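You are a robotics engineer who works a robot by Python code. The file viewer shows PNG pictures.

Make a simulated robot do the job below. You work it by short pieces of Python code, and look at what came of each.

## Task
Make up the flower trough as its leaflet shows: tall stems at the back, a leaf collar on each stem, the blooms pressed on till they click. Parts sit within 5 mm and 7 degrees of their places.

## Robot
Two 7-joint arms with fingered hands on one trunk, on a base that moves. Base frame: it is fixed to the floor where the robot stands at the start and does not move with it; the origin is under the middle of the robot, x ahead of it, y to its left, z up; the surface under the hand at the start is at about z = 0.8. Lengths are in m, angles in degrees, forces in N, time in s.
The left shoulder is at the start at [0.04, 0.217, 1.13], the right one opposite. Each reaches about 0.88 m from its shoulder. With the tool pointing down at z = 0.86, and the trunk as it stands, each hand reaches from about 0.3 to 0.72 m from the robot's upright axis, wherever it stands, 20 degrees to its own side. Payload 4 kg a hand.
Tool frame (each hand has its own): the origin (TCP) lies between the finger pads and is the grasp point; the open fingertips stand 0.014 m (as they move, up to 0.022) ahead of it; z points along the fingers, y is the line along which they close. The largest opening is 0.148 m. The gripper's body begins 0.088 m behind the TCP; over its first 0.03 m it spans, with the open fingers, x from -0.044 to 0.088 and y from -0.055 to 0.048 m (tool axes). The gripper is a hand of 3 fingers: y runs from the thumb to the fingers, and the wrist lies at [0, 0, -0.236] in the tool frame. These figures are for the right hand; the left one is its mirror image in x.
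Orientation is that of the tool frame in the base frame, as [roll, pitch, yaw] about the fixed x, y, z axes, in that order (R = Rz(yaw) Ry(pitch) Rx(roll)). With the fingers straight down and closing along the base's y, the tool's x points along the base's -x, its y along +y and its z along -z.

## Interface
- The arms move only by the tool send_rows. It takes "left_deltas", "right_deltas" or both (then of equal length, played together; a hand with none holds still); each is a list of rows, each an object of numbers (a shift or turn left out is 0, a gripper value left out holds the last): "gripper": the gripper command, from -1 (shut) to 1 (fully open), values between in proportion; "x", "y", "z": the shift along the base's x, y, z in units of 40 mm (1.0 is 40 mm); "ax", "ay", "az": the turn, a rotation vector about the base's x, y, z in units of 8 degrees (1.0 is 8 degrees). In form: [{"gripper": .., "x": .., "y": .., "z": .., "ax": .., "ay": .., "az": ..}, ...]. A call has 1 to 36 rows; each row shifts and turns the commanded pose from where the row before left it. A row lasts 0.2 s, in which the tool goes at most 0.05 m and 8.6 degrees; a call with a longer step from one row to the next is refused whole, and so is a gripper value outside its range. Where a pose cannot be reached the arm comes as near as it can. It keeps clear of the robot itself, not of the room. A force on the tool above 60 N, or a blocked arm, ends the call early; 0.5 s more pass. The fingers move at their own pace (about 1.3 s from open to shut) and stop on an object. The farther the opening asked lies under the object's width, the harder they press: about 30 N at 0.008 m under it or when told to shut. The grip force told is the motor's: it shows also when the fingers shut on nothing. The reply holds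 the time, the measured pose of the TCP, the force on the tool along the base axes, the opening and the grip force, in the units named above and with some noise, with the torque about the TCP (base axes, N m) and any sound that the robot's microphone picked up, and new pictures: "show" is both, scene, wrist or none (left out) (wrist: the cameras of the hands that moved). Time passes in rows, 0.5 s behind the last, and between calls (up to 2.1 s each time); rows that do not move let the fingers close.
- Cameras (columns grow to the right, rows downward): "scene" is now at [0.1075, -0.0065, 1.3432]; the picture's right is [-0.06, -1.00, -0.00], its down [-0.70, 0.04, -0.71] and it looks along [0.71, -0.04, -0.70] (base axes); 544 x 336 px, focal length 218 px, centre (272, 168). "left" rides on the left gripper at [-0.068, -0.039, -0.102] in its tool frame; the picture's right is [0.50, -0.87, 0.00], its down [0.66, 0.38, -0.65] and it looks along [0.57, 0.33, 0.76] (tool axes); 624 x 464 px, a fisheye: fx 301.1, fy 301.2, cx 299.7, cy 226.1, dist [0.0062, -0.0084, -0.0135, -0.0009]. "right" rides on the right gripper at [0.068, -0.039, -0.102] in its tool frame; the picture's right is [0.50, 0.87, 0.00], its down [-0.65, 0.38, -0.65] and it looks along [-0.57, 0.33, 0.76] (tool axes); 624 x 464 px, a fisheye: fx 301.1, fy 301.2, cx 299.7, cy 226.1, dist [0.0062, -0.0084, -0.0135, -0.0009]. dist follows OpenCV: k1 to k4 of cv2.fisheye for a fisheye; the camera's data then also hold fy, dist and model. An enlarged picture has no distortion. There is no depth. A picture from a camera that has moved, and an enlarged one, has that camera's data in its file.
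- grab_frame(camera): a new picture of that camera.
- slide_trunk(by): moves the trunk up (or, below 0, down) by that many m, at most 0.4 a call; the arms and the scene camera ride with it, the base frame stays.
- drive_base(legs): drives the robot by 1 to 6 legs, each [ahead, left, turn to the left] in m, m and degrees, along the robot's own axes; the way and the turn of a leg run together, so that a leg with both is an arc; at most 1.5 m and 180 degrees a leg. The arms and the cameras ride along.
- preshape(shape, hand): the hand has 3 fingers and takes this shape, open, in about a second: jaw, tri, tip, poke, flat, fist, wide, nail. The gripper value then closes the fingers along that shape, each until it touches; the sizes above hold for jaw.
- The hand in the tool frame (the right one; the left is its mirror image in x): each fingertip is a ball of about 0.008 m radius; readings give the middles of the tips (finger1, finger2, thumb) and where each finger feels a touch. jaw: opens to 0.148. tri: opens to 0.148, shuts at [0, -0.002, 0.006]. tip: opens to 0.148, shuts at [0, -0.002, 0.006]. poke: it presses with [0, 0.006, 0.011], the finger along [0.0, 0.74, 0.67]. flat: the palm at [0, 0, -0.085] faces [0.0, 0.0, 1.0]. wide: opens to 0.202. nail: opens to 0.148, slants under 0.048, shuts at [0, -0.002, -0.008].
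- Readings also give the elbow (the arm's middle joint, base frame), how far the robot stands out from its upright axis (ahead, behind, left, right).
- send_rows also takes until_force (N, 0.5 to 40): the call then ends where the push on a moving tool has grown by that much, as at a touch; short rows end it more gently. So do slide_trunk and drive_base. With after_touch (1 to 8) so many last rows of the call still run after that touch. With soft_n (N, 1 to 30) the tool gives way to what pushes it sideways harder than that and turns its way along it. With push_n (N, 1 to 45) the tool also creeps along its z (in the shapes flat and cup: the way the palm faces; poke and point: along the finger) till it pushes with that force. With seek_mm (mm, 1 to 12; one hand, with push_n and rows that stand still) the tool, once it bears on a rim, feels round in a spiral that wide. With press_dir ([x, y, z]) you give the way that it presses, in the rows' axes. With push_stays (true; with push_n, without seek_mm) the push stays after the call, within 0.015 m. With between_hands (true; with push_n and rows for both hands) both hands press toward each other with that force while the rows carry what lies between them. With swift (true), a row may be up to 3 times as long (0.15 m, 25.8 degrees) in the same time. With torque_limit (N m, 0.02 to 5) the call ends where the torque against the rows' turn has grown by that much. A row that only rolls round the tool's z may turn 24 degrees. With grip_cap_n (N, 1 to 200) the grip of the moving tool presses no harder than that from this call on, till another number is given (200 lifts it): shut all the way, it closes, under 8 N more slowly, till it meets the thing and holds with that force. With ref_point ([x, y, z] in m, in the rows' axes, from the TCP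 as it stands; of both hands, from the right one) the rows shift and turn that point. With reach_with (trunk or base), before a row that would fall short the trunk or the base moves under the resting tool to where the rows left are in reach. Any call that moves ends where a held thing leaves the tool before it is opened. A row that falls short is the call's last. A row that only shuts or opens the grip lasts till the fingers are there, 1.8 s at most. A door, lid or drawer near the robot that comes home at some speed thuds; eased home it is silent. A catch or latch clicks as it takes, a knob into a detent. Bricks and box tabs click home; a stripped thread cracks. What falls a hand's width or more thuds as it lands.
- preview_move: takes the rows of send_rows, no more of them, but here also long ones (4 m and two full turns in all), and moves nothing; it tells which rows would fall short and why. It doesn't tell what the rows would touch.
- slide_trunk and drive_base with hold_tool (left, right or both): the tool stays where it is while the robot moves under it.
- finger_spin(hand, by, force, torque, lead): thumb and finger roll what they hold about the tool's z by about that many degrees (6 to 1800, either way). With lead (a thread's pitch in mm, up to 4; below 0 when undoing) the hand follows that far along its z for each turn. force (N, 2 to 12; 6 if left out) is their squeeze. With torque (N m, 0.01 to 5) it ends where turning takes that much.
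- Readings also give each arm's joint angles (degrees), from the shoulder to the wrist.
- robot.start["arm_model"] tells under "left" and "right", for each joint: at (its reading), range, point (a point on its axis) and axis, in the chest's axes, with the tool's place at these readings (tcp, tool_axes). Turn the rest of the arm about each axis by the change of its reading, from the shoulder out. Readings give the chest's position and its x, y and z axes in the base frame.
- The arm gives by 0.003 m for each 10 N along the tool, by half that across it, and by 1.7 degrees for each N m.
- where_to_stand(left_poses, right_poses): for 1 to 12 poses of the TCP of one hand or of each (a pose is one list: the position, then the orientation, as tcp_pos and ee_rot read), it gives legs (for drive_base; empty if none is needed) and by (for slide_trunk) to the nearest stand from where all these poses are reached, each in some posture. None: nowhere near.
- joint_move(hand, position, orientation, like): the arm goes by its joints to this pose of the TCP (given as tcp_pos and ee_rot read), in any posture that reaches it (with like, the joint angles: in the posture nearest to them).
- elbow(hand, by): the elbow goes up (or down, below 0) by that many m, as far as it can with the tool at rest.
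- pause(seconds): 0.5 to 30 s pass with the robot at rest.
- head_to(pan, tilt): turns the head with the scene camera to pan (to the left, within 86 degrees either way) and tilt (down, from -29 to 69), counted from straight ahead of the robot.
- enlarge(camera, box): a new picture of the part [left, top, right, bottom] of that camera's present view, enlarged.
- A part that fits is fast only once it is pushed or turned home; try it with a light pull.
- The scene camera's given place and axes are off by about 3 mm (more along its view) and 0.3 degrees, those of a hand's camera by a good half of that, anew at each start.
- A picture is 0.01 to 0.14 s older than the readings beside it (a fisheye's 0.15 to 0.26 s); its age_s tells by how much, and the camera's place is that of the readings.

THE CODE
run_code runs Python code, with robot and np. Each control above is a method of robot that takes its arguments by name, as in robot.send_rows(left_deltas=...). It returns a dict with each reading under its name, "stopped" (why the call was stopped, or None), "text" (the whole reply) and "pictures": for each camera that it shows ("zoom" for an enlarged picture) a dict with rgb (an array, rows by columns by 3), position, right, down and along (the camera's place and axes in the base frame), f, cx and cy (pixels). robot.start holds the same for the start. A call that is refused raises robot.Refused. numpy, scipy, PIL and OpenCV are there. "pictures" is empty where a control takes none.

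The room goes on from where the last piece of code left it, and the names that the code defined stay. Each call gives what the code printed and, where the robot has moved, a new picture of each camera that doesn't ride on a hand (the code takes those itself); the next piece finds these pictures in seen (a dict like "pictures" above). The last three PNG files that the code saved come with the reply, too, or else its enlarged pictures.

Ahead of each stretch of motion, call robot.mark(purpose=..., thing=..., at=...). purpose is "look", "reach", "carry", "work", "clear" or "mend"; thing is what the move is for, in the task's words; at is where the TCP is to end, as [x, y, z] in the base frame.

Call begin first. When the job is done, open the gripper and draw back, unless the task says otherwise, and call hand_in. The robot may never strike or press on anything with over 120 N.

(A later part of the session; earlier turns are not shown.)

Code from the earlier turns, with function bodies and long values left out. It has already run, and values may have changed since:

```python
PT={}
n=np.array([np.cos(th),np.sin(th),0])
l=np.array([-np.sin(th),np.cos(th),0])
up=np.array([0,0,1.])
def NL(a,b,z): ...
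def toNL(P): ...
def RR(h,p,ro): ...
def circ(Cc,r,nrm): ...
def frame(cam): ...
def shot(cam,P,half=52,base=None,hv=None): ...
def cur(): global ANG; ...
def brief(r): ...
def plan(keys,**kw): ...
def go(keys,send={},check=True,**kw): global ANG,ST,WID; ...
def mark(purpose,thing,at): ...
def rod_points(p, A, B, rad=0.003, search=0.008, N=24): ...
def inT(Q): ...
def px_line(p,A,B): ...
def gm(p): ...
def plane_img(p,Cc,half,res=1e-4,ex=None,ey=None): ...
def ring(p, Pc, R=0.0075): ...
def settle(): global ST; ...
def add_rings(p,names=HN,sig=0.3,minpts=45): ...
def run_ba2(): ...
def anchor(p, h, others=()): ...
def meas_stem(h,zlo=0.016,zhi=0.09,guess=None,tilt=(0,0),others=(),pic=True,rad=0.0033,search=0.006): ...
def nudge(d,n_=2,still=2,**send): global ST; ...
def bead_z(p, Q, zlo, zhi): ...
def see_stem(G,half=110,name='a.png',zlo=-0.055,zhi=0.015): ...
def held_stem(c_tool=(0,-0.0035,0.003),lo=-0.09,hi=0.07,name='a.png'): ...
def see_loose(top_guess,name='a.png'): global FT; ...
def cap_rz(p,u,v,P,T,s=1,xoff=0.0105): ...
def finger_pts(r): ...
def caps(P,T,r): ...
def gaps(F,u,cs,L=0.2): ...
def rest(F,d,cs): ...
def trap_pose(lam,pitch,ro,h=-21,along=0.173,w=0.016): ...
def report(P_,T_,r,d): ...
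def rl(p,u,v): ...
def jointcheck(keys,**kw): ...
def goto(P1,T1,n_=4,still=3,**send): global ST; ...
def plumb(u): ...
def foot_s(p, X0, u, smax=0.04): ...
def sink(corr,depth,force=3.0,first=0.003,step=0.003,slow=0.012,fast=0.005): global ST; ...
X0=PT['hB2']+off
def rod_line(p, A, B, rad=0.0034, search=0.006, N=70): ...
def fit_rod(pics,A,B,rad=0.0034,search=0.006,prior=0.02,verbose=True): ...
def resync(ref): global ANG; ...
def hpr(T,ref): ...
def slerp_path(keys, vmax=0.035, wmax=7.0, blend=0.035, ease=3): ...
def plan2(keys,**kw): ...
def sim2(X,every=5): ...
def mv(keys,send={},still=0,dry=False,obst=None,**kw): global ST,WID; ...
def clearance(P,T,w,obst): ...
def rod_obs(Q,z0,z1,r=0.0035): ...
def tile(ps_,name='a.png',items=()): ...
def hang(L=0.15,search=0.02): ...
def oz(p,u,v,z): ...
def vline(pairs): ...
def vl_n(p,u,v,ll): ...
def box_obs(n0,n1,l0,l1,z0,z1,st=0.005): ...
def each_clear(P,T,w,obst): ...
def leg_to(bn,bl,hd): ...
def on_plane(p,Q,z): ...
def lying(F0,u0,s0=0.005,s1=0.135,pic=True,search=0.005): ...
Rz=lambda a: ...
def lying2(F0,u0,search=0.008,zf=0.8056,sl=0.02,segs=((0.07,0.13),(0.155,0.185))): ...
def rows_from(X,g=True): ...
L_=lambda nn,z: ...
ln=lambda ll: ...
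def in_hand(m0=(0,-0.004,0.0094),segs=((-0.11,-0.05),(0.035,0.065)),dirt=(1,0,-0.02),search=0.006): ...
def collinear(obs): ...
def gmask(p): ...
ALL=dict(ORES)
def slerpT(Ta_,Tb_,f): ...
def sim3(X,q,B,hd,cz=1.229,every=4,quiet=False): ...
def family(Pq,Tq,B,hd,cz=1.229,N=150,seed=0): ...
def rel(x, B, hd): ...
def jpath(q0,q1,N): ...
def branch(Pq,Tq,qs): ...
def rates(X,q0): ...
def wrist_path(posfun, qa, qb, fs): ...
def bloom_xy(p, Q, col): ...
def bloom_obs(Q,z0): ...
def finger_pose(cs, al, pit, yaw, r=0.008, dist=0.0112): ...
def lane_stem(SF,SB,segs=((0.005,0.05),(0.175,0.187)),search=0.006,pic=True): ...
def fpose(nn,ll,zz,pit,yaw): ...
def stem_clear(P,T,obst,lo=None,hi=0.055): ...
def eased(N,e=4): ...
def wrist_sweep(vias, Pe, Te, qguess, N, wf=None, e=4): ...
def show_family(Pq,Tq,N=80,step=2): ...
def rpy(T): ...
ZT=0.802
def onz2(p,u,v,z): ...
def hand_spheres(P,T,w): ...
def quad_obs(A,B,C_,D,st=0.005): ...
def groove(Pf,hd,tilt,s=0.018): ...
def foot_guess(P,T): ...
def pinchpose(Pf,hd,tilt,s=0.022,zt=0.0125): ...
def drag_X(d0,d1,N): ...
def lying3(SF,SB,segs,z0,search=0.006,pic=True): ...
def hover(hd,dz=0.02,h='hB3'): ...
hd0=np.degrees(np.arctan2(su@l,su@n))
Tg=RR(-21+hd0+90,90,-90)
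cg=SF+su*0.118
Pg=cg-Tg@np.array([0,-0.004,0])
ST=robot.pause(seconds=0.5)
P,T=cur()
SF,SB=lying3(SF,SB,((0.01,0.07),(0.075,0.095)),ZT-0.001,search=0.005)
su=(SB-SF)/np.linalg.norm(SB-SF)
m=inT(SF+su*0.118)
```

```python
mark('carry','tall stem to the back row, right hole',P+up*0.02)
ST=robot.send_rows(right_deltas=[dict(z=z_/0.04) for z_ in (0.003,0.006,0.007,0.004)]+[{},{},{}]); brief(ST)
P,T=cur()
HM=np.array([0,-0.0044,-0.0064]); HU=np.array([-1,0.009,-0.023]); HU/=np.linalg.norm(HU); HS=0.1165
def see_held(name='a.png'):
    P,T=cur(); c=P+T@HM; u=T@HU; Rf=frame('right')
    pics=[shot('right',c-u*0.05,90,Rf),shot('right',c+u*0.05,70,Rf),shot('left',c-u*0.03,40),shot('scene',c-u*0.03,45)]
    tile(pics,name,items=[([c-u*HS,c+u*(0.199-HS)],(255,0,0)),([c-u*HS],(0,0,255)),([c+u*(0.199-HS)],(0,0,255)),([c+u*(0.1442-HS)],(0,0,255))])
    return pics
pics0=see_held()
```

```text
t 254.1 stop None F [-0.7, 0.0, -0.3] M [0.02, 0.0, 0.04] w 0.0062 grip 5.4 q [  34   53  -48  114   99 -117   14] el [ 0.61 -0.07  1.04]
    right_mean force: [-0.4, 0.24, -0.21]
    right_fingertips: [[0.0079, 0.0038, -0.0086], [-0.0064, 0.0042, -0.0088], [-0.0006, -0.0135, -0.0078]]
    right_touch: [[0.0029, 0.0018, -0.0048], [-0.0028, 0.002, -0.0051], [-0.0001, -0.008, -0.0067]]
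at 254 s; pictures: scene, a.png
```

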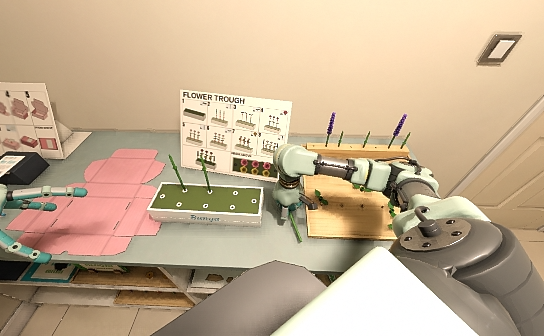

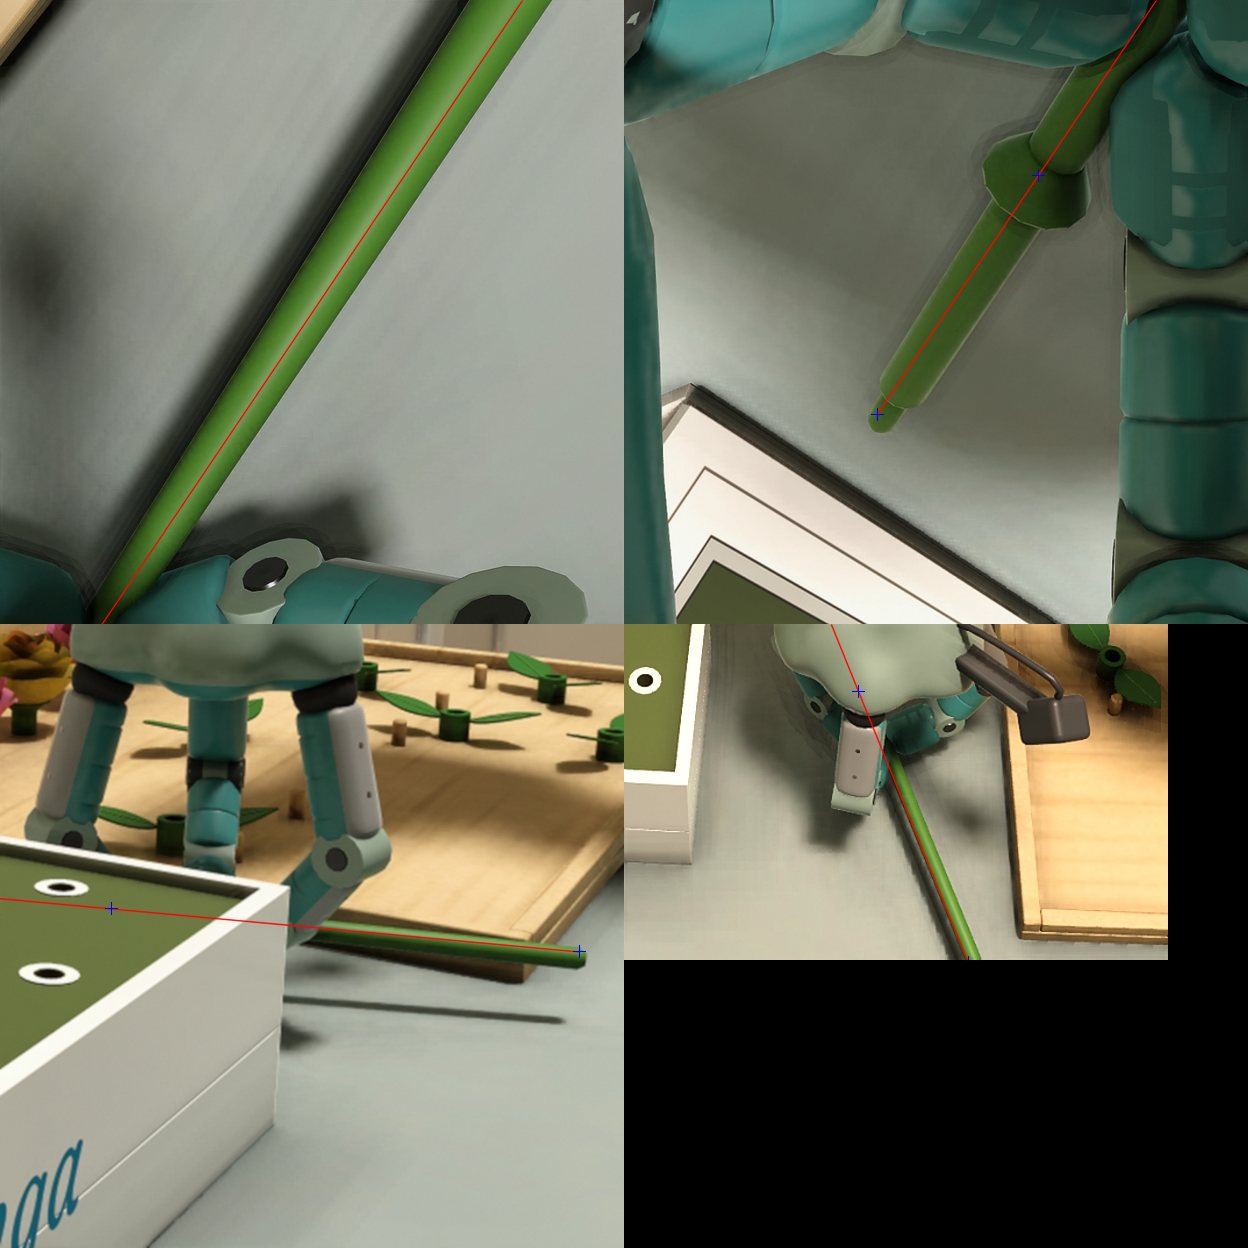

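```python
SHAPE='nail'
def hand_spheres(P,T,w):
    r=8+w*500; t=(r-5.5)/25; out=[]
    if SHAPE=='nail' and w<0.05: fp=np.array([[r,-8],[r+23,-13],[min(r+44,66),-45],[36,-90]])*1e-3
    else: fp=np.array([[r,6],[18.7+20.6*t,-16.5],[40.7+16.5*min(t,1)+9*max(t-1,0),-39.7-4*t],[36,-90]])*1e-3
    for ph in (30,150,270):
        e=np.array([np.cos(np.radians(ph)),np.sin(np.radians(ph)),0]); e2=np.array([-e[1],e[0],0]); pts=[e*a+np.array([0,0,b]) for a,b in fp]
        for i in range(3):
            for k in np.linspace(0,1,5): out.append((*(pts[i]*(1-k)+pts[i+1]*k),(0.009+0.0015*k) if i==0 else 0.0105 if i==1 else 0.0115))
        if SHAPE!='nail':
            for s in (-1,1): out.append((*(e*(r+16)*1e-3+e2*s*0.005+[0,0,-0.007]),0.006))
        for z in (-0.10,-0.115): out.append((*(e*0.032+[0,0,z]),0.019))
    for z,R_ in ((-0.115,0.036),(-0.135,0.038),(-0.16,0.035),(-0.19,0.04),(-0.236,0.05)): out.append((0,0,z,R_))
    out+= [(0.073,-0.042,-0.109,0.017),(0.045,-0.026,-0.115,0.008)]
    o=np.array(out); return P+o[:,:3]@T.T,o[:,3]
HU=np.array([-1,0.009,-0.032]); HU/=np.linalg.norm(HU)
P,T=cur(); q0=np.array(ST['right_joint angles'],float)
Ph,Th=hover(40,0.016)
keys=[(NL(0.688,0.22,0.875),RR(20,70,180)),(NL(0.705,0.232,0.93),RR(38,38,180)),(NL(0.712,0.238,0.958),Th)]
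X=mv(keys,dry=True,obst=ALL,vmax=0.015,wmax=4,blend=0.02,ease=4)
X2=slerp_path([(X[-1][0],Th,0),(NL(0.712,0.255,1.012),Th,0),(Ph+up*0.010-l*0.04,Th,0),(Ph,Th,0),(Ph-up*0.052,Th,0)],vmax=0.02)
Q,rt,e=rates(X+X2,q0); print(len(X),rt.round(),round(e,4),np.round(Q[len(X)-1]),np.round(Q[-1]),'min|q6|',np.abs(Q[:,5]).min().round(),'max q4',Q[:,3].max().round())
print([stem_clear(x[0],x[1],ALL,hi=0.08) for x in X[::3]])
print([round(clearance(x[0],x[1],0.004,ALL)[0]*1e3) for x in X+X2])
```

```text
least clearance 29.4 mm ('trough', [-45.0, 26.0, -45.0]) row 3 of 29
29 every row is in reach
right fingertips at the last pose, as now bent (base frame): [[0.741, -0.035, 0.95], [0.74, -0.034, 0.964], [0.753, -0.049, 0.957]]
0 [0.673 0.211 0.82 ] [  34.   53.  -48.  113.   99. -117.   14.] 0.0001 el [ 0.61 -0.06  1.05] wr [0.67 0.21 1.06]
5 [0.68  0.215 0.845] [  31.   56.  -44.  121.   91. -113.    4.] 0.0 el [ 0.61 -0.08  1.05] wr [0.65 0.19 1.08]
10 [0.69  0.221 0.88 ] [  23.   61.  -36.  130.   78. -100.  -13.] 0.0001 el [ 0.59 -0.12  1.06] wr [0.62 0.16 1.1 ]
15 [0.699 0.228 0.91 ] [  6.  68. -24. 134.  58. -69. -32.] 0.0001 el [ 0.56 -0.17  1.09] wr [0.61 0.1  1.09]
20 [0.706 0.233 0.935] [-15.  70. -10. 132.  35. -37. -42.] 0.0 el [ 0.52 -0.2   1.1 ] wr [0.6  0.06 1.06]
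25 [0.71  0.236 0.95 ] [-25.  57.  -1. 125.  18. -10. -53.] 0.0 el [ 0.46 -0.21  1.04] wr [0.6  0.04 1.  ]
29 [0.712 0.238 0.958] [-24.  51.  -1. 120.  12.   4. -58.] 0.0001 el [ 0.44 -0.19  1.01] wr [0.6  0.03 0.97]
30 [5. 3. 4. 3. 5. 7. 4.] 0.0002 [-24.  51.  -1. 120.  12.   4. -58.] [  0.  34. -20. 117.  10. -17. -59.] min|q6| 0.0 max q4 134.0
[(0.0322, 'tray'), (0.0254, 'tray'), (0.0126, 'tray'), (0.0135, 'tray'), (0.0136, 'tray'), (0.0173, 'tray'), (0.027, 'tray'), (0.0419, 'tray'), (0.0619, 'tray'), (0.063, 'trough')]
[30, 30, 28, 28, 29, 33, 35, 37, 39, 41, 45, 49, 54, 59, 64, 69, 73, 76, 77, 77, 76, 76, 75, 74, 72, 66, 60, 56, 53, 52, 52, 58, 69, 87, 95, 90, 84, 82, 81, 67, 52, 33, 16, 8, 5]
at 254 s; pictures: scene
```

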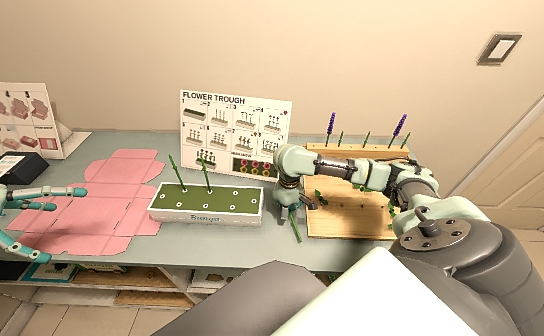

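```python
Ph,Th=hover(38,0.016); Tu=hover(22)[1]
keys=[(NL(0.70,0.222,0.88),RR(14,68,180)),(NL(0.725,0.235,0.93),RR(24,36,180)),(NL(0.735,0.243,0.958),Tu)]
X=mv(keys,dry=True,obst=ALL,vmax=0.015,wmax=4,blend=0.02,ease=4)
X2=slerp_path([(X[-1][0],Tu,0),(NL(0.725,0.262,1.012),slerpT(Tu,Th,0.2),0),(Ph+up*0.010-l*0.03,Th,0),(Ph,Th,0),(Ph-up*0.052,Th,0)],vmax=0.02)
Q,rt,e=rates(X+X2,q0); print(len(X),rt.round(),round(e,4),np.round(Q[len(X)-1]),np.round(Q[-1]),'min|q6|',np.abs(Q[:,5]).min().round(),'max q4',Q[:,3].max().round())
print([stem_clear(x[0],x[1],ALL,hi=0.08) for x in (X+X2)[::3]])
print([round(clearance(x[0],x[1],0.004,ALL)[0]*1e3) for x in X+X2])
```

```text
least clearance 30.0 mm ('trough', [-45.0, 26.0, -45.0]) row 3 of 27
27 every row is in reach
right fingertips at the last pose, as now bent (base frame): [[0.764, -0.036, 0.95], [0.764, -0.035, 0.964], [0.771, -0.053, 0.957]]
0 [0.673 0.211 0.82 ] [  34.   53.  -48.  113.   99. -117.   14.] 0.0001 el [ 0.61 -0.06  1.05] wr [0.67 0.21 1.06]
5 [0.686 0.217 0.85 ] [  31.   56.  -44.  122.   90. -113.    7.] 0.0 el [ 0.61 -0.08  1.05] wr [0.65 0.19 1.08]
10 [0.705 0.224 0.889] [ 22.  61. -36. 131.  72. -99.  -7.] 0.0001 el [ 0.59 -0.12  1.06] wr [0.62 0.16 1.1 ]
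15 [0.719 0.232 0.919] [  7.  66. -27. 135.  45. -73. -17.] 0.0001 el [ 0.56 -0.16  1.07] wr [0.59 0.11 1.08]
20 [0.729 0.238 0.94 ] [-11.  61. -16. 134.  11. -51. -16.] 0.0 el [ 0.51 -0.18  1.05] wr [0.57 0.09 1.03]
25 [0.734 0.242 0.956] [-19.  44.  -6. 127. -20. -28. -18.] 0.0001 el [ 0.43 -0.16  0.97] wr [0.56 0.08 0.98]
27 [0.735 0.243 0.958] [-20.  40.  -4. 126. -25. -23. -18.] 0.0 el [ 0.41 -0.15  0.96] wr [0.56 0.08 0.97]
28 [4. 4. 4. 3. 7. 6. 3.] 0.0002 [-20.  40.  -4. 126. -25. -23. -18.] [  3.  39. -28. 117. -18. -21. -26.] min|q6| 21.0 max q4 135.0
[(0.0322, 'tray'), (0.0265, 'tray'), (0.0184, 'tray'), (0.0202, 'tray'), (0.0238, 'tray'), (0.0327, 'tray'), (0.0463, 'tray'), (0.0637, 'tray'), (0.0608, 'trough'), (0.0536, 'trough'), (0.0474, 'end'), (0.0232, 'trough'), (0.0177, 'trough'), (-0.0012, 'trough'), (-0.002, 'trough')]
[30, 30, 29, 29, 31, 35, 37, 39, 42, 46, 51, 55, 60, 65, 66, 66, 67, 67, 67, 66, 66, 65, 64, 63, 58, 55, 52, 51, 51, 57, 69, 79, 86, 86, 83, 82, 79, 66, 51, 32, 16, 7, 5]
at 254 s; pictures: scene
```

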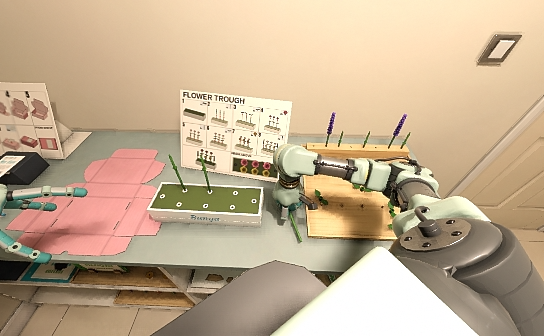

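```python
mark('carry','tall stem to the back row, right hole',Ph-up*0.045)
mv(keys,vmax=0.015,wmax=4,blend=0.02,ease=4,still=2)
pics1=see_held()
```

```text
rows 29 at [0.7346 0.2428 0.9576] err mm [-0.4 -0.2 -0.4]
t 260.0 stop None F [-0.8, 0.3, 0.0] M [0.04, 0.02, -0.02] w 0.0057 grip 4.9 q [-20  39  -3 126 -24 -21 -20] el [ 0.41 -0.15  0.95]
    right_mean force: [0.26, -0.47, 0.01]
    right_fingertips: [[0.0069, 0.0045, -0.0083], [-0.0064, 0.0042, -0.0088], [-0.0006, -0.0135, -0.0078]]
    right_touch: [[0.0029, 0.0023, -0.0035], [-0.0022, 0.0021, -0.0041], [-0.0006, -0.0084, -0.0055]]
at 260 s; pictures: scene, a.png
```

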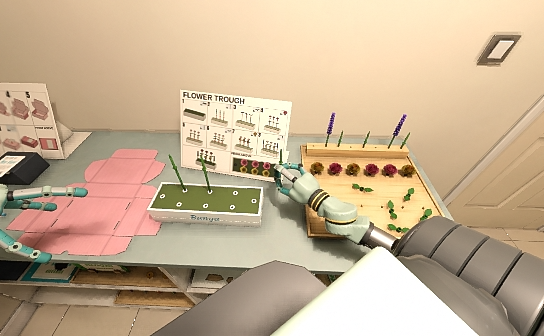

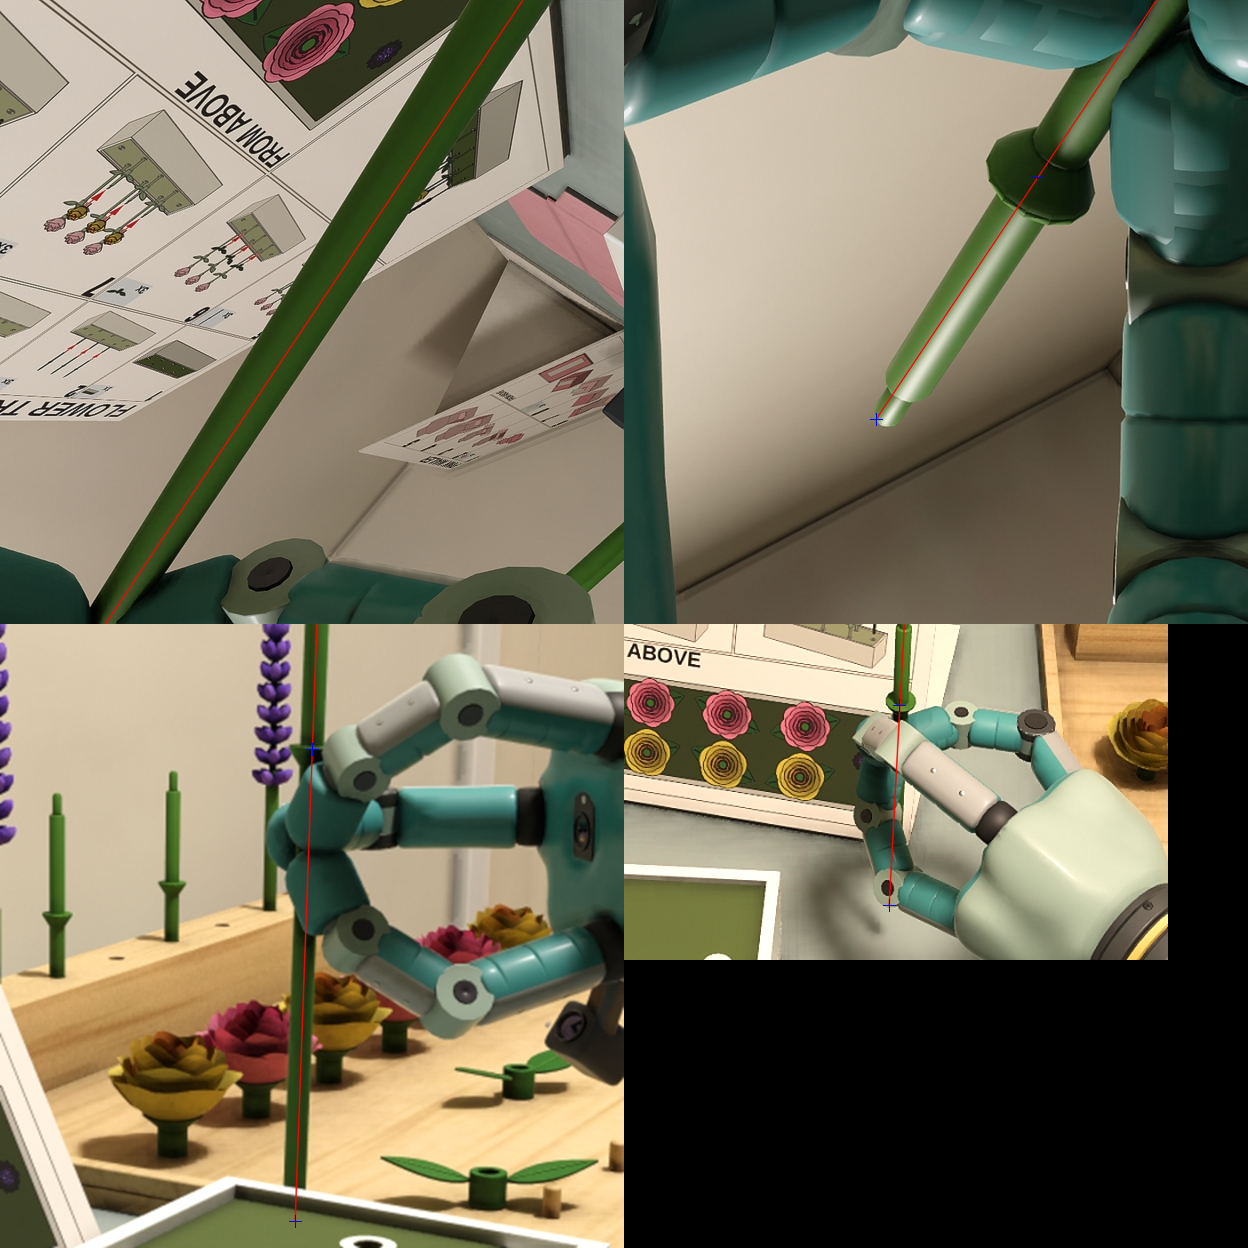

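```python
P,T=cur(); c=P+T@HM; u=T@HU
Rf=frame('right')
pics=[shot('right',c-u*0.05,90,Rf),shot('right',c+u*0.05,70,Rf),shot('left',c-u*0.06,35),shot('left',c+u*0.05,30)]
A,B=fit_rod(pics,c-u*0.10,c+u*0.065,rad=0.0034,search=0.004)
uu=(B-A)/np.linalg.norm(B-A); a_=T.T@(A-P); d_=T.T@uu; m=a_-d_*a_[0]/d_[0]
print('tilt',np.degrees(uu[:2]).round(2),'in tool',(m*1e3).round(1),d_.round(4))
zb,wb=bead_z(pics[3],P+T@m,P[2]+0.022,P[2]+0.04); print('bead',zb-P[2],wb)
tile(pics,items=[([A,B],(255,0,0))])
```

```text
[('right', 'r3.45', 'sc1.40', 'w0.52', [-0.02, -0.01]), ('right', 'r3.45', 'sc0.41', 'w0.36', [0.02, 0.01]), ('left', 'r3.20', 'sc0.68', 'w0.53', [-0.02, 0.02]), ('left', 'r3.30', 'sc0.57', 'w0.35', [0.02, -0.02])]
tilt [-0.71  0.5 ] in tool [ 0.  -4.3 -6.1] [-0.9993  0.0205 -0.0314]
bead 0.027949999999999475 9.213313
at 260 s; pictures: a.png
```

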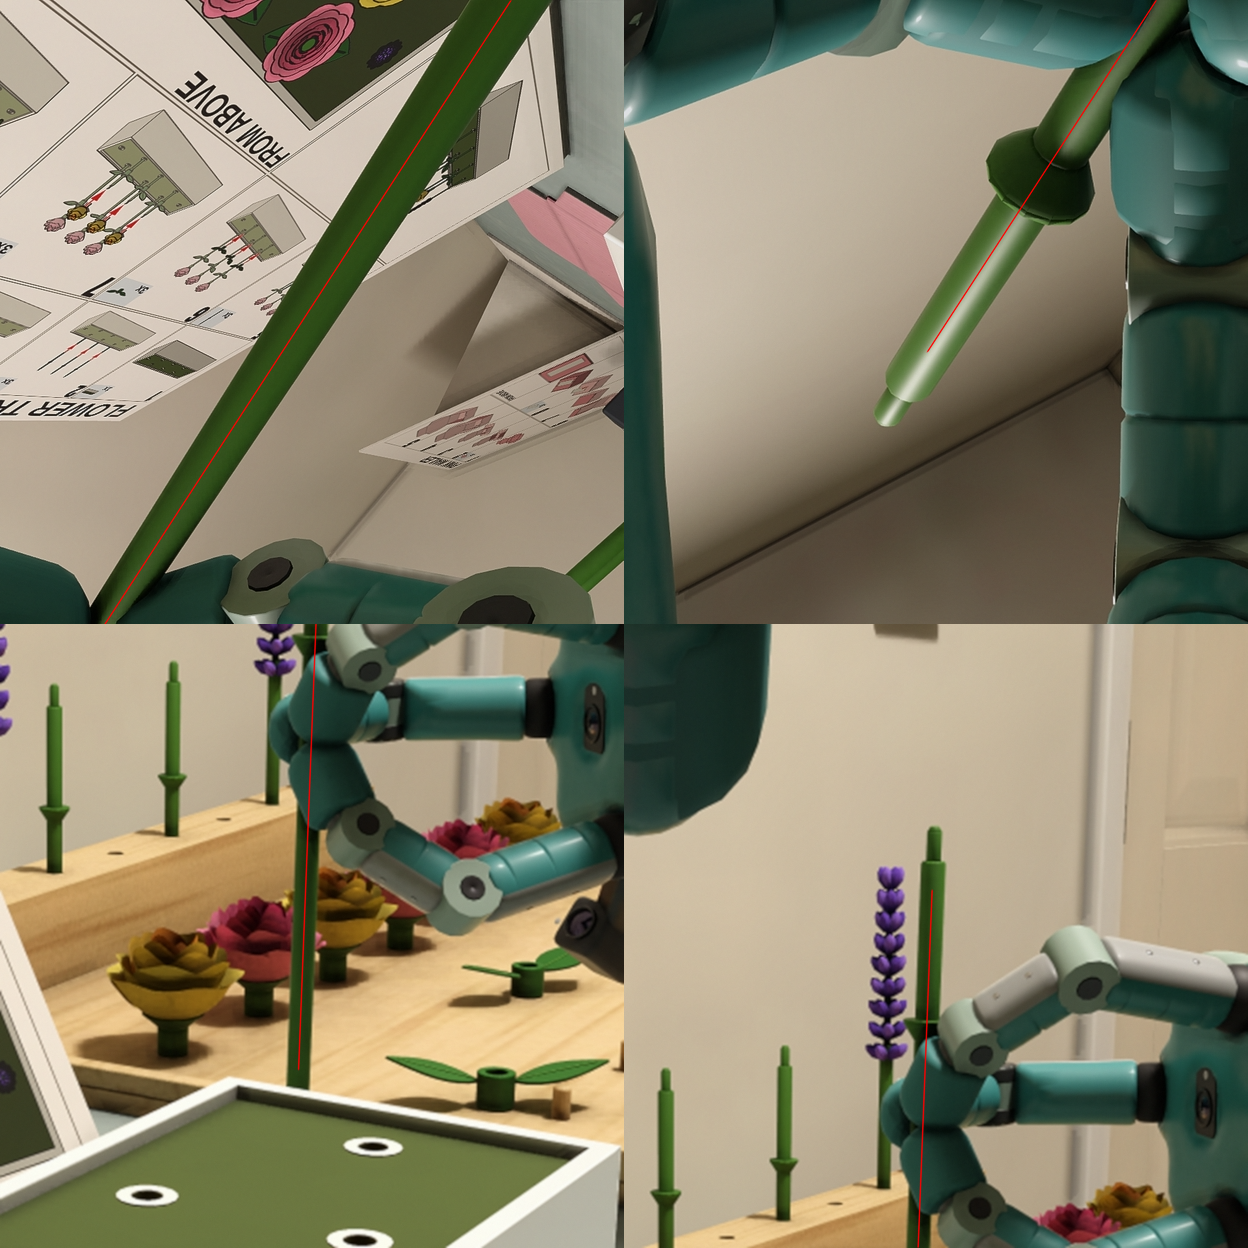

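```python
HM=np.array([0,-0.0043,-0.0058]); HU=d_/np.linalg.norm(d_); HS=0.1165
Ph,Th=hover(38,0.007); Tu=T
keys=[(NL(0.725,0.262,1.008),slerpT(Tu,Th,0.2)),(Ph+up*0.014-l*0.035,Th),(Ph+up*0.006,Th),(Ph,Th)]
mv(keys,vmax=0.022,wmax=4,blend=0.015,still=3,obst=ALL)
def meas2(h,zlo=0.012,zhi=0.055,rad=0.0034,search=0.006,cams=('scene','left'),guess=None,others=()):
    H=PT[h]; g=H if guess is None else guess; ps=[]
    for cam in cams:
        p=shot(cam,H+[0,0,(zlo+zhi)/2-0.008],26 if cam=='scene' else 36 if cam=='left' else 52); a_=anchor(p,h,others); print('   anchor',cam,None if a_ is None else (a_['shift']*1e3).round(2)); ps.append(a_ or p)
    A,B=fit_rod(ps,g+up*zlo,g+up*zhi,rad=rad,search=search); u=(B-A)/np.linalg.norm(B-A); X0=A+u*(H[2]-A[2])/u[2]
    print('   tilt deg',np.degrees(u[:2]).round(2),'offset at hole mm',((X0-H)*1e3).round(2))
    tile(ps,items=[([X0,B],(255,0,0)),([H],(0,0,255))]); return X0-H,u,ps
if not ST['stopped']:
    off,uu,ps=meas2('hB3',others=('hR','hF3'))
```

```text
least clearance 36.1 mm ('trough', [73.0, -42.0, -109.0]) row 11 of 11
rows 14 at [0.7032 0.3879 0.993 ] err mm [ 0.6 -0.4  1.9]
t 263.6 stop None F [0.3, -0.3, 0.0] M [-0.01, 0.01, 0.01] w 0.0056 grip 4.6 q [  7  43 -29 125  -8 -30 -26] el [ 0.51 -0.09  0.96]
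    right_mean force: [-0.08, 0.08, -0.36]
    right_fingertips: [[0.0069, 0.0045, -0.0083], [-0.0064, 0.0042, -0.0088], [-0.0006, -0.0135, -0.0078]]
    right_touch: [[0.0027, 0.0034, -0.0046], [-0.0033, 0.0027, -0.0039], [0.0002, -0.0079, -0.0056]]
   anchor scene [0.23 0.07 0.18]
   anchor left [ 1.1  -0.03  0.57]
    [('scene', 'r3.25', 'sc0.00', 'w0.00', [0.0, 0.0]), ('left', 'r3.15', 'sc1.17', 'w1.00', [0.0, 0.0])]
   tilt deg [-0.07 -0.01] offset at hole mm [1.59 0.25 0.  ]
at 264 s; pictures: scene, a.png
```

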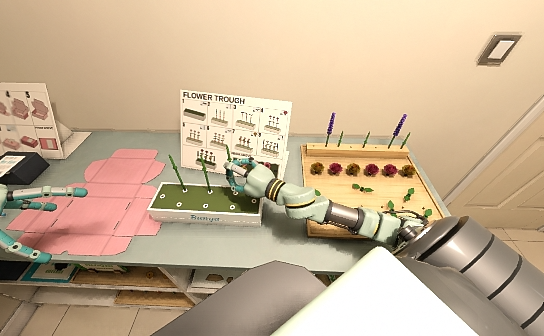

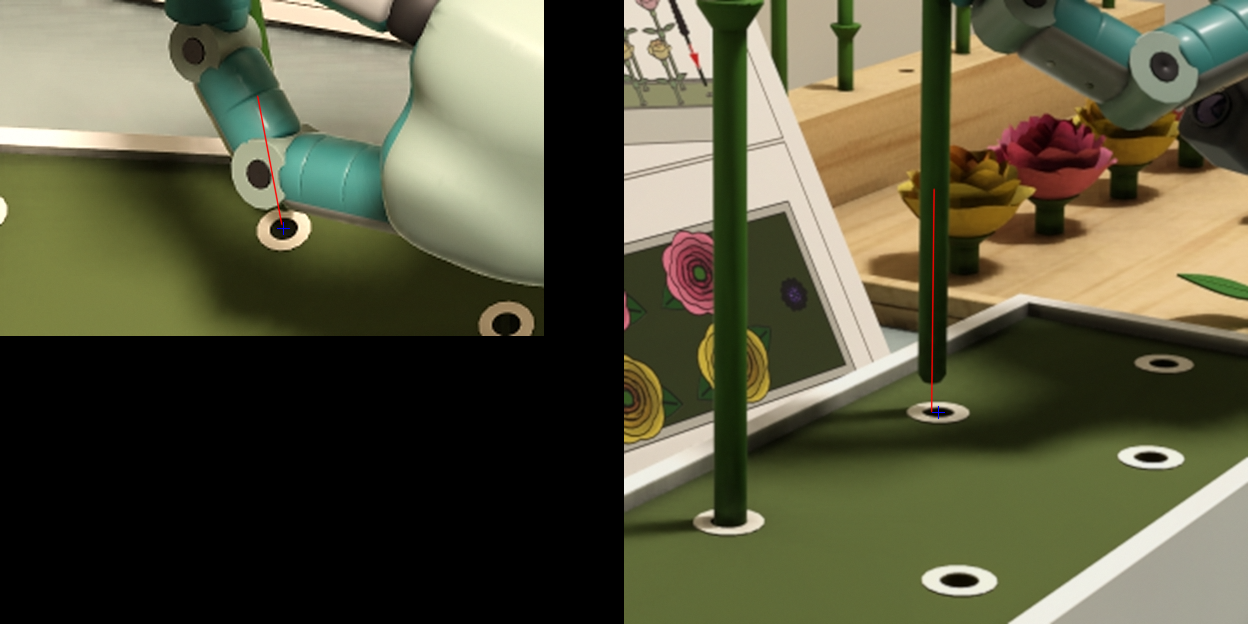

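```python
H=PT['hB3']
ps=[shot('scene',H+[0,0,0.05],36),shot('left',H+[0,0,0.03],36),shot('right',H+[0,0,0.07],90)]
P,T=cur(); c=P+T@HM; u=T@HU
tile([ps[1],ps[2],ps[0]],items=[([H,H+[0,0,0.2]],(255,0,0)),([H],(0,0,255))])
print(toNL(P),toNL(c-u*HS),u)
```

```text
[0.7032 0.3879 0.993 ] [0.7042 0.3803 0.8766] [-0.0009  0.0042  1.    ]
at 264 s; pictures: a.png
```

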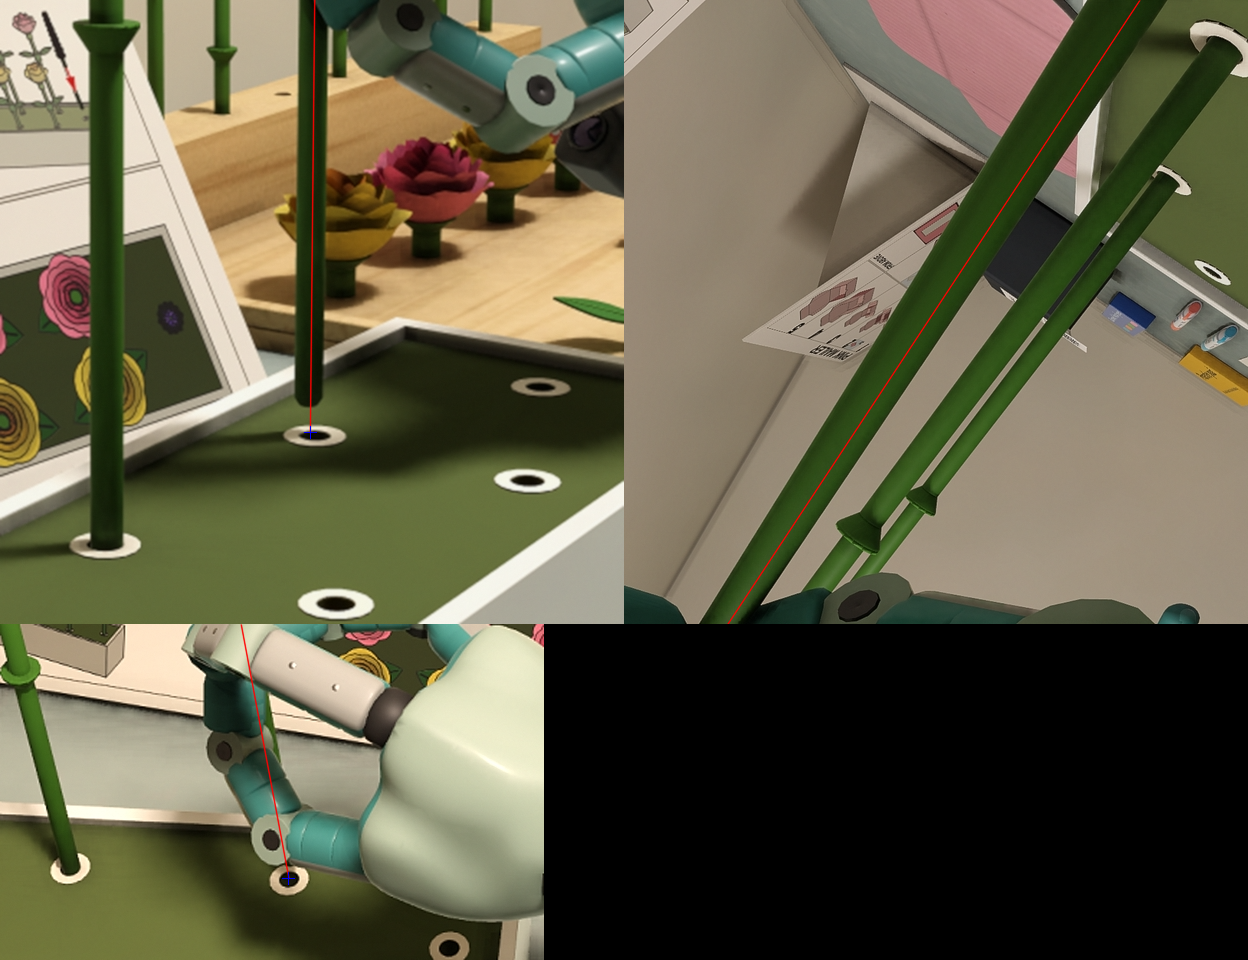

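```python
H=PT['hB3']; Sf=frame('scene'); Rf=frame('right')
p1=shot('scene',H+[0,0,0.012],14,Sf); p2=shot('scene',H+[0,0,0.075],18,Sf)
p3=shot('right',H+[0,0,0.02],110,Rf)
pl=shot('left',H+[0,0,0.025],36); al=anchor(pl,'hB3'); print(al['shift']*1e3)
a1=anchor(p1,'hB3'); print(None if a1 is None else a1['shift']*1e3)
tile([p3,pl,p1,p2],items=[([H,H+[0,0,0.2]],(255,0,0)),([H],(0,0,255)),([PT['hB2'],PT['hB2']+up*0.1],(255,0,0))])
for p in (pl,p1,p3):
    v=H-p['position']; print(p['cam'],(v/np.linalg.norm(v)).round(2),np.linalg.norm(v).round(3))
```

```text
[ 1.0962 -0.0271  0.5649]
[0.2655 0.0849 0.2058]
left [ 0.15 -0.93 -0.33] 0.56
scene [ 0.62 -0.04 -0.78] 0.738
right [ 0.48  0.73 -0.48] 0.123
at 264 s; pictures: a.png
```

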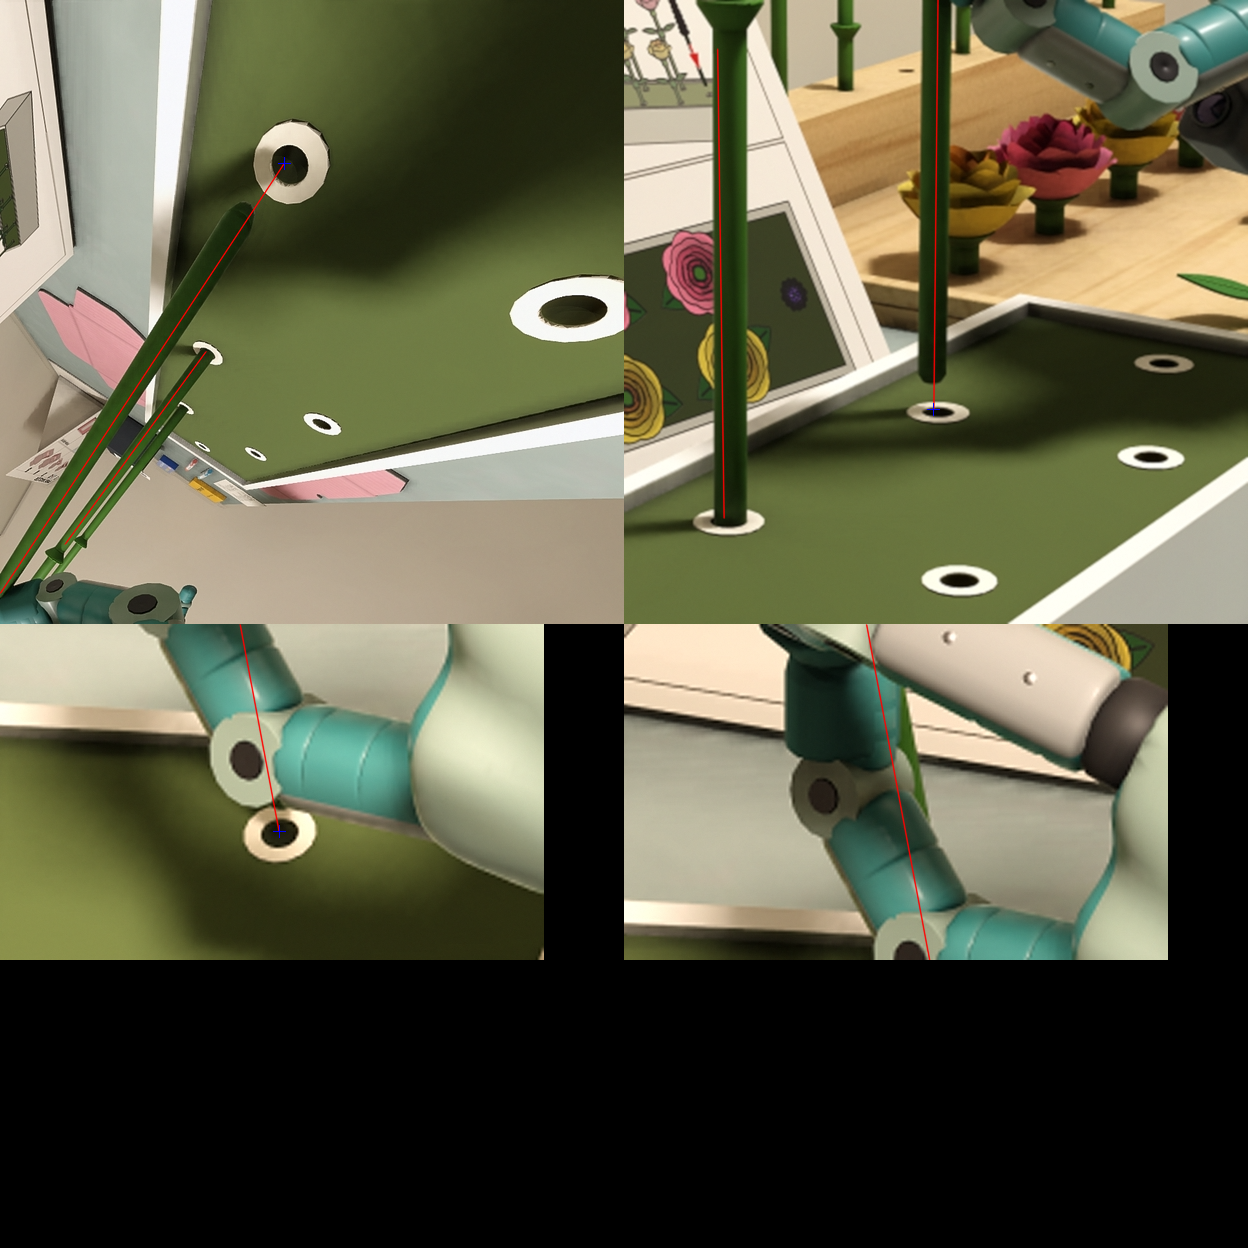

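```python
p3=shot('right',H+[0,0,0.02],70,Rf); a3=anchor(p3,'hB3'); print(None if a3 is None else a3['shift']*1e3)
A,B=fit_rod([a3,al],H+up*0.012,H+up*0.06); u=(B-A)/np.linalg.norm(B-A); X0=A+u*(H[2]-A[2])/u[2]
print('tilt',np.degrees(u[:2]),'off',(X0-H)*1e3, 'foot',foot_s(al,X0,u))
tile([a3,al],items=[([X0,B],(255,0,0)),([H],(0,0,255))])
P,T=cur(); print('in hand at TCP height', T.T@(X0+u*(P[2]-X0[2])/u[2]-P)*1e3)
```

```text
None
Traceback (most recent call last):
  File "code176", line 2, in <module>
    A,B=fit_rod([a3,al],H+up*0.012,H+up*0.06); u=(B-A)/np.linalg.norm(B-A); X0=A+u*(H[2]-A[2])/u[2]
        ~~~~~~~^^^^^^^^^^^^^^^^^^^^^^^^^^^^^^
  File "code62", line 31, in fit_rod
    L=[rod_line(p,A,B,rad,search if it==0 else 0.002) for p in pics]
       ~~~~~~~~^^^^^^^^^^^^^^^^^^^^^^^^^^^^^^^^^^^^^^
  File "code62", line 4, in rod_line
    im=np.sqrt(np.asarray(p['rgb']).astype(np.float32)+4); H,W=im.shape[:2]
                          ~^^^^^^^
TypeError: 'NoneType' object is not subscriptable
at 264 s; pictures: 1108_zoom.png
```

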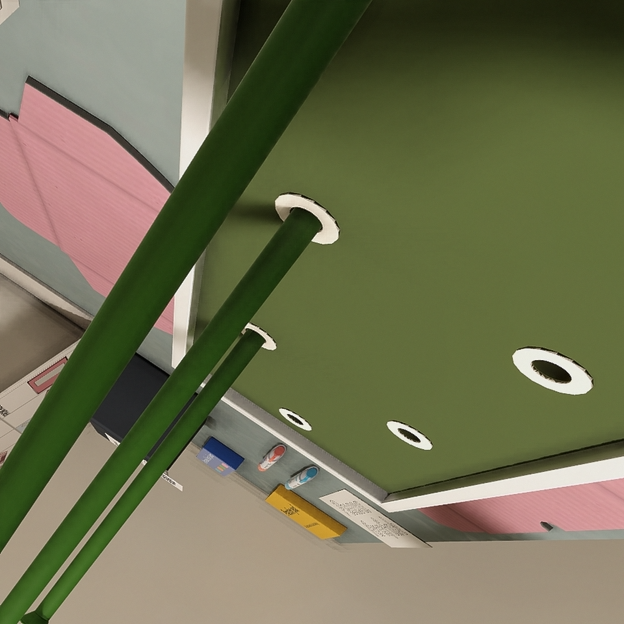

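```python
p3=shot('right',H+[0,0,0.02],105,Rf); a3=anchor(p3,'hB3'); print(None if a3 is None else a3['shift']*1e3)
a3=a3 or p3
A,B=fit_rod([a3,al],H+up*0.012,H+up*0.06); u=(B-A)/np.linalg.norm(B-A); X0=A+u*(H[2]-A[2])/u[2]
print('tilt',np.degrees(u[:2]),'off',(X0-H)*1e3, 'foot',foot_s(al,X0,u))
tile([a3,al],items=[([X0,B],(255,0,0)),([H],(0,0,255))])
P,T=cur(); print('in hand at TCP height', T.T@(X0+u*(P[2]-X0[2])/u[2]-P)*1e3)
```

```text
[ 0.9373 -0.5819  0.033 ]
    [('right', 'r3.45', 'sc2.14', 'w1.00', [-0.0, -0.0]), ('left', 'r3.20', 'sc1.13', 'w1.00', [-0.0, -0.0])]
tilt [-0.1591  0.6191] off [ 1.8676 -1.7913  0.    ] foot 0.014400000000000001
in hand at TCP height [ 0.0805 -4.8581 -4.8347]
at 264 s; pictures: a.png
```

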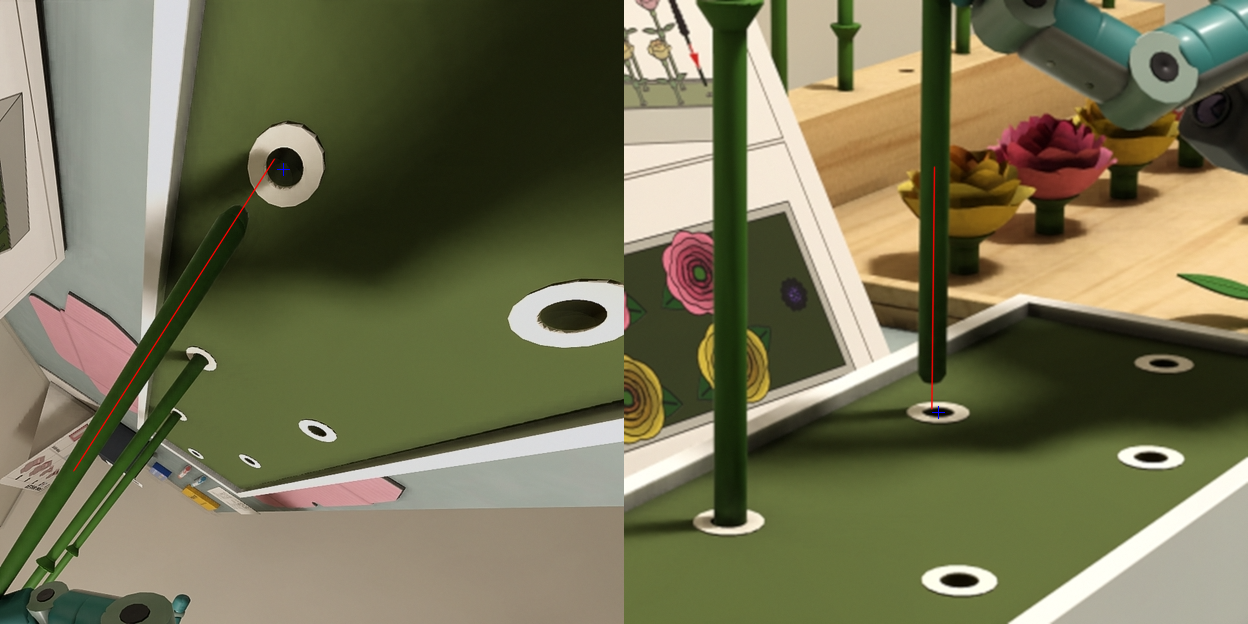

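```python
P,T=cur(); mark('carry','tall stem',P+[-0.0018,0.0016,-0.041])
sink([-0.00185,0.0016],0.041,force=3.0,first=0.002)
p3=shot('right',H+[0,0,0.02],105); pl=shot('left',H+[0,0,0.06],52); psn=shot('scene',H+[0,0,0.05],45)
tile([p3,pl,psn])
```

```text
moved mm [ -2.97   1.35 -42.58] z 0.9504
t 266.2 stop None F [0.1, 0.8, 0.1] M [-0.02, -0.01, 0.03] w 0.0055 grip 5.1 q [  2  39 -27 119 -16 -22 -27] el [ 0.49 -0.08  0.94]
    right_fingertips: [[0.0073, 0.0033, -0.0076], [-0.0064, 0.0042, -0.0088], [-0.0006, -0.0135, -0.0078]]
    right_touch: [[0.0036, 0.0017, -0.004], [-0.0029, 0.0033, -0.0038], [-0.0001, -0.01, -0.0057]]
at 266 s; pictures: scene, a.png
```

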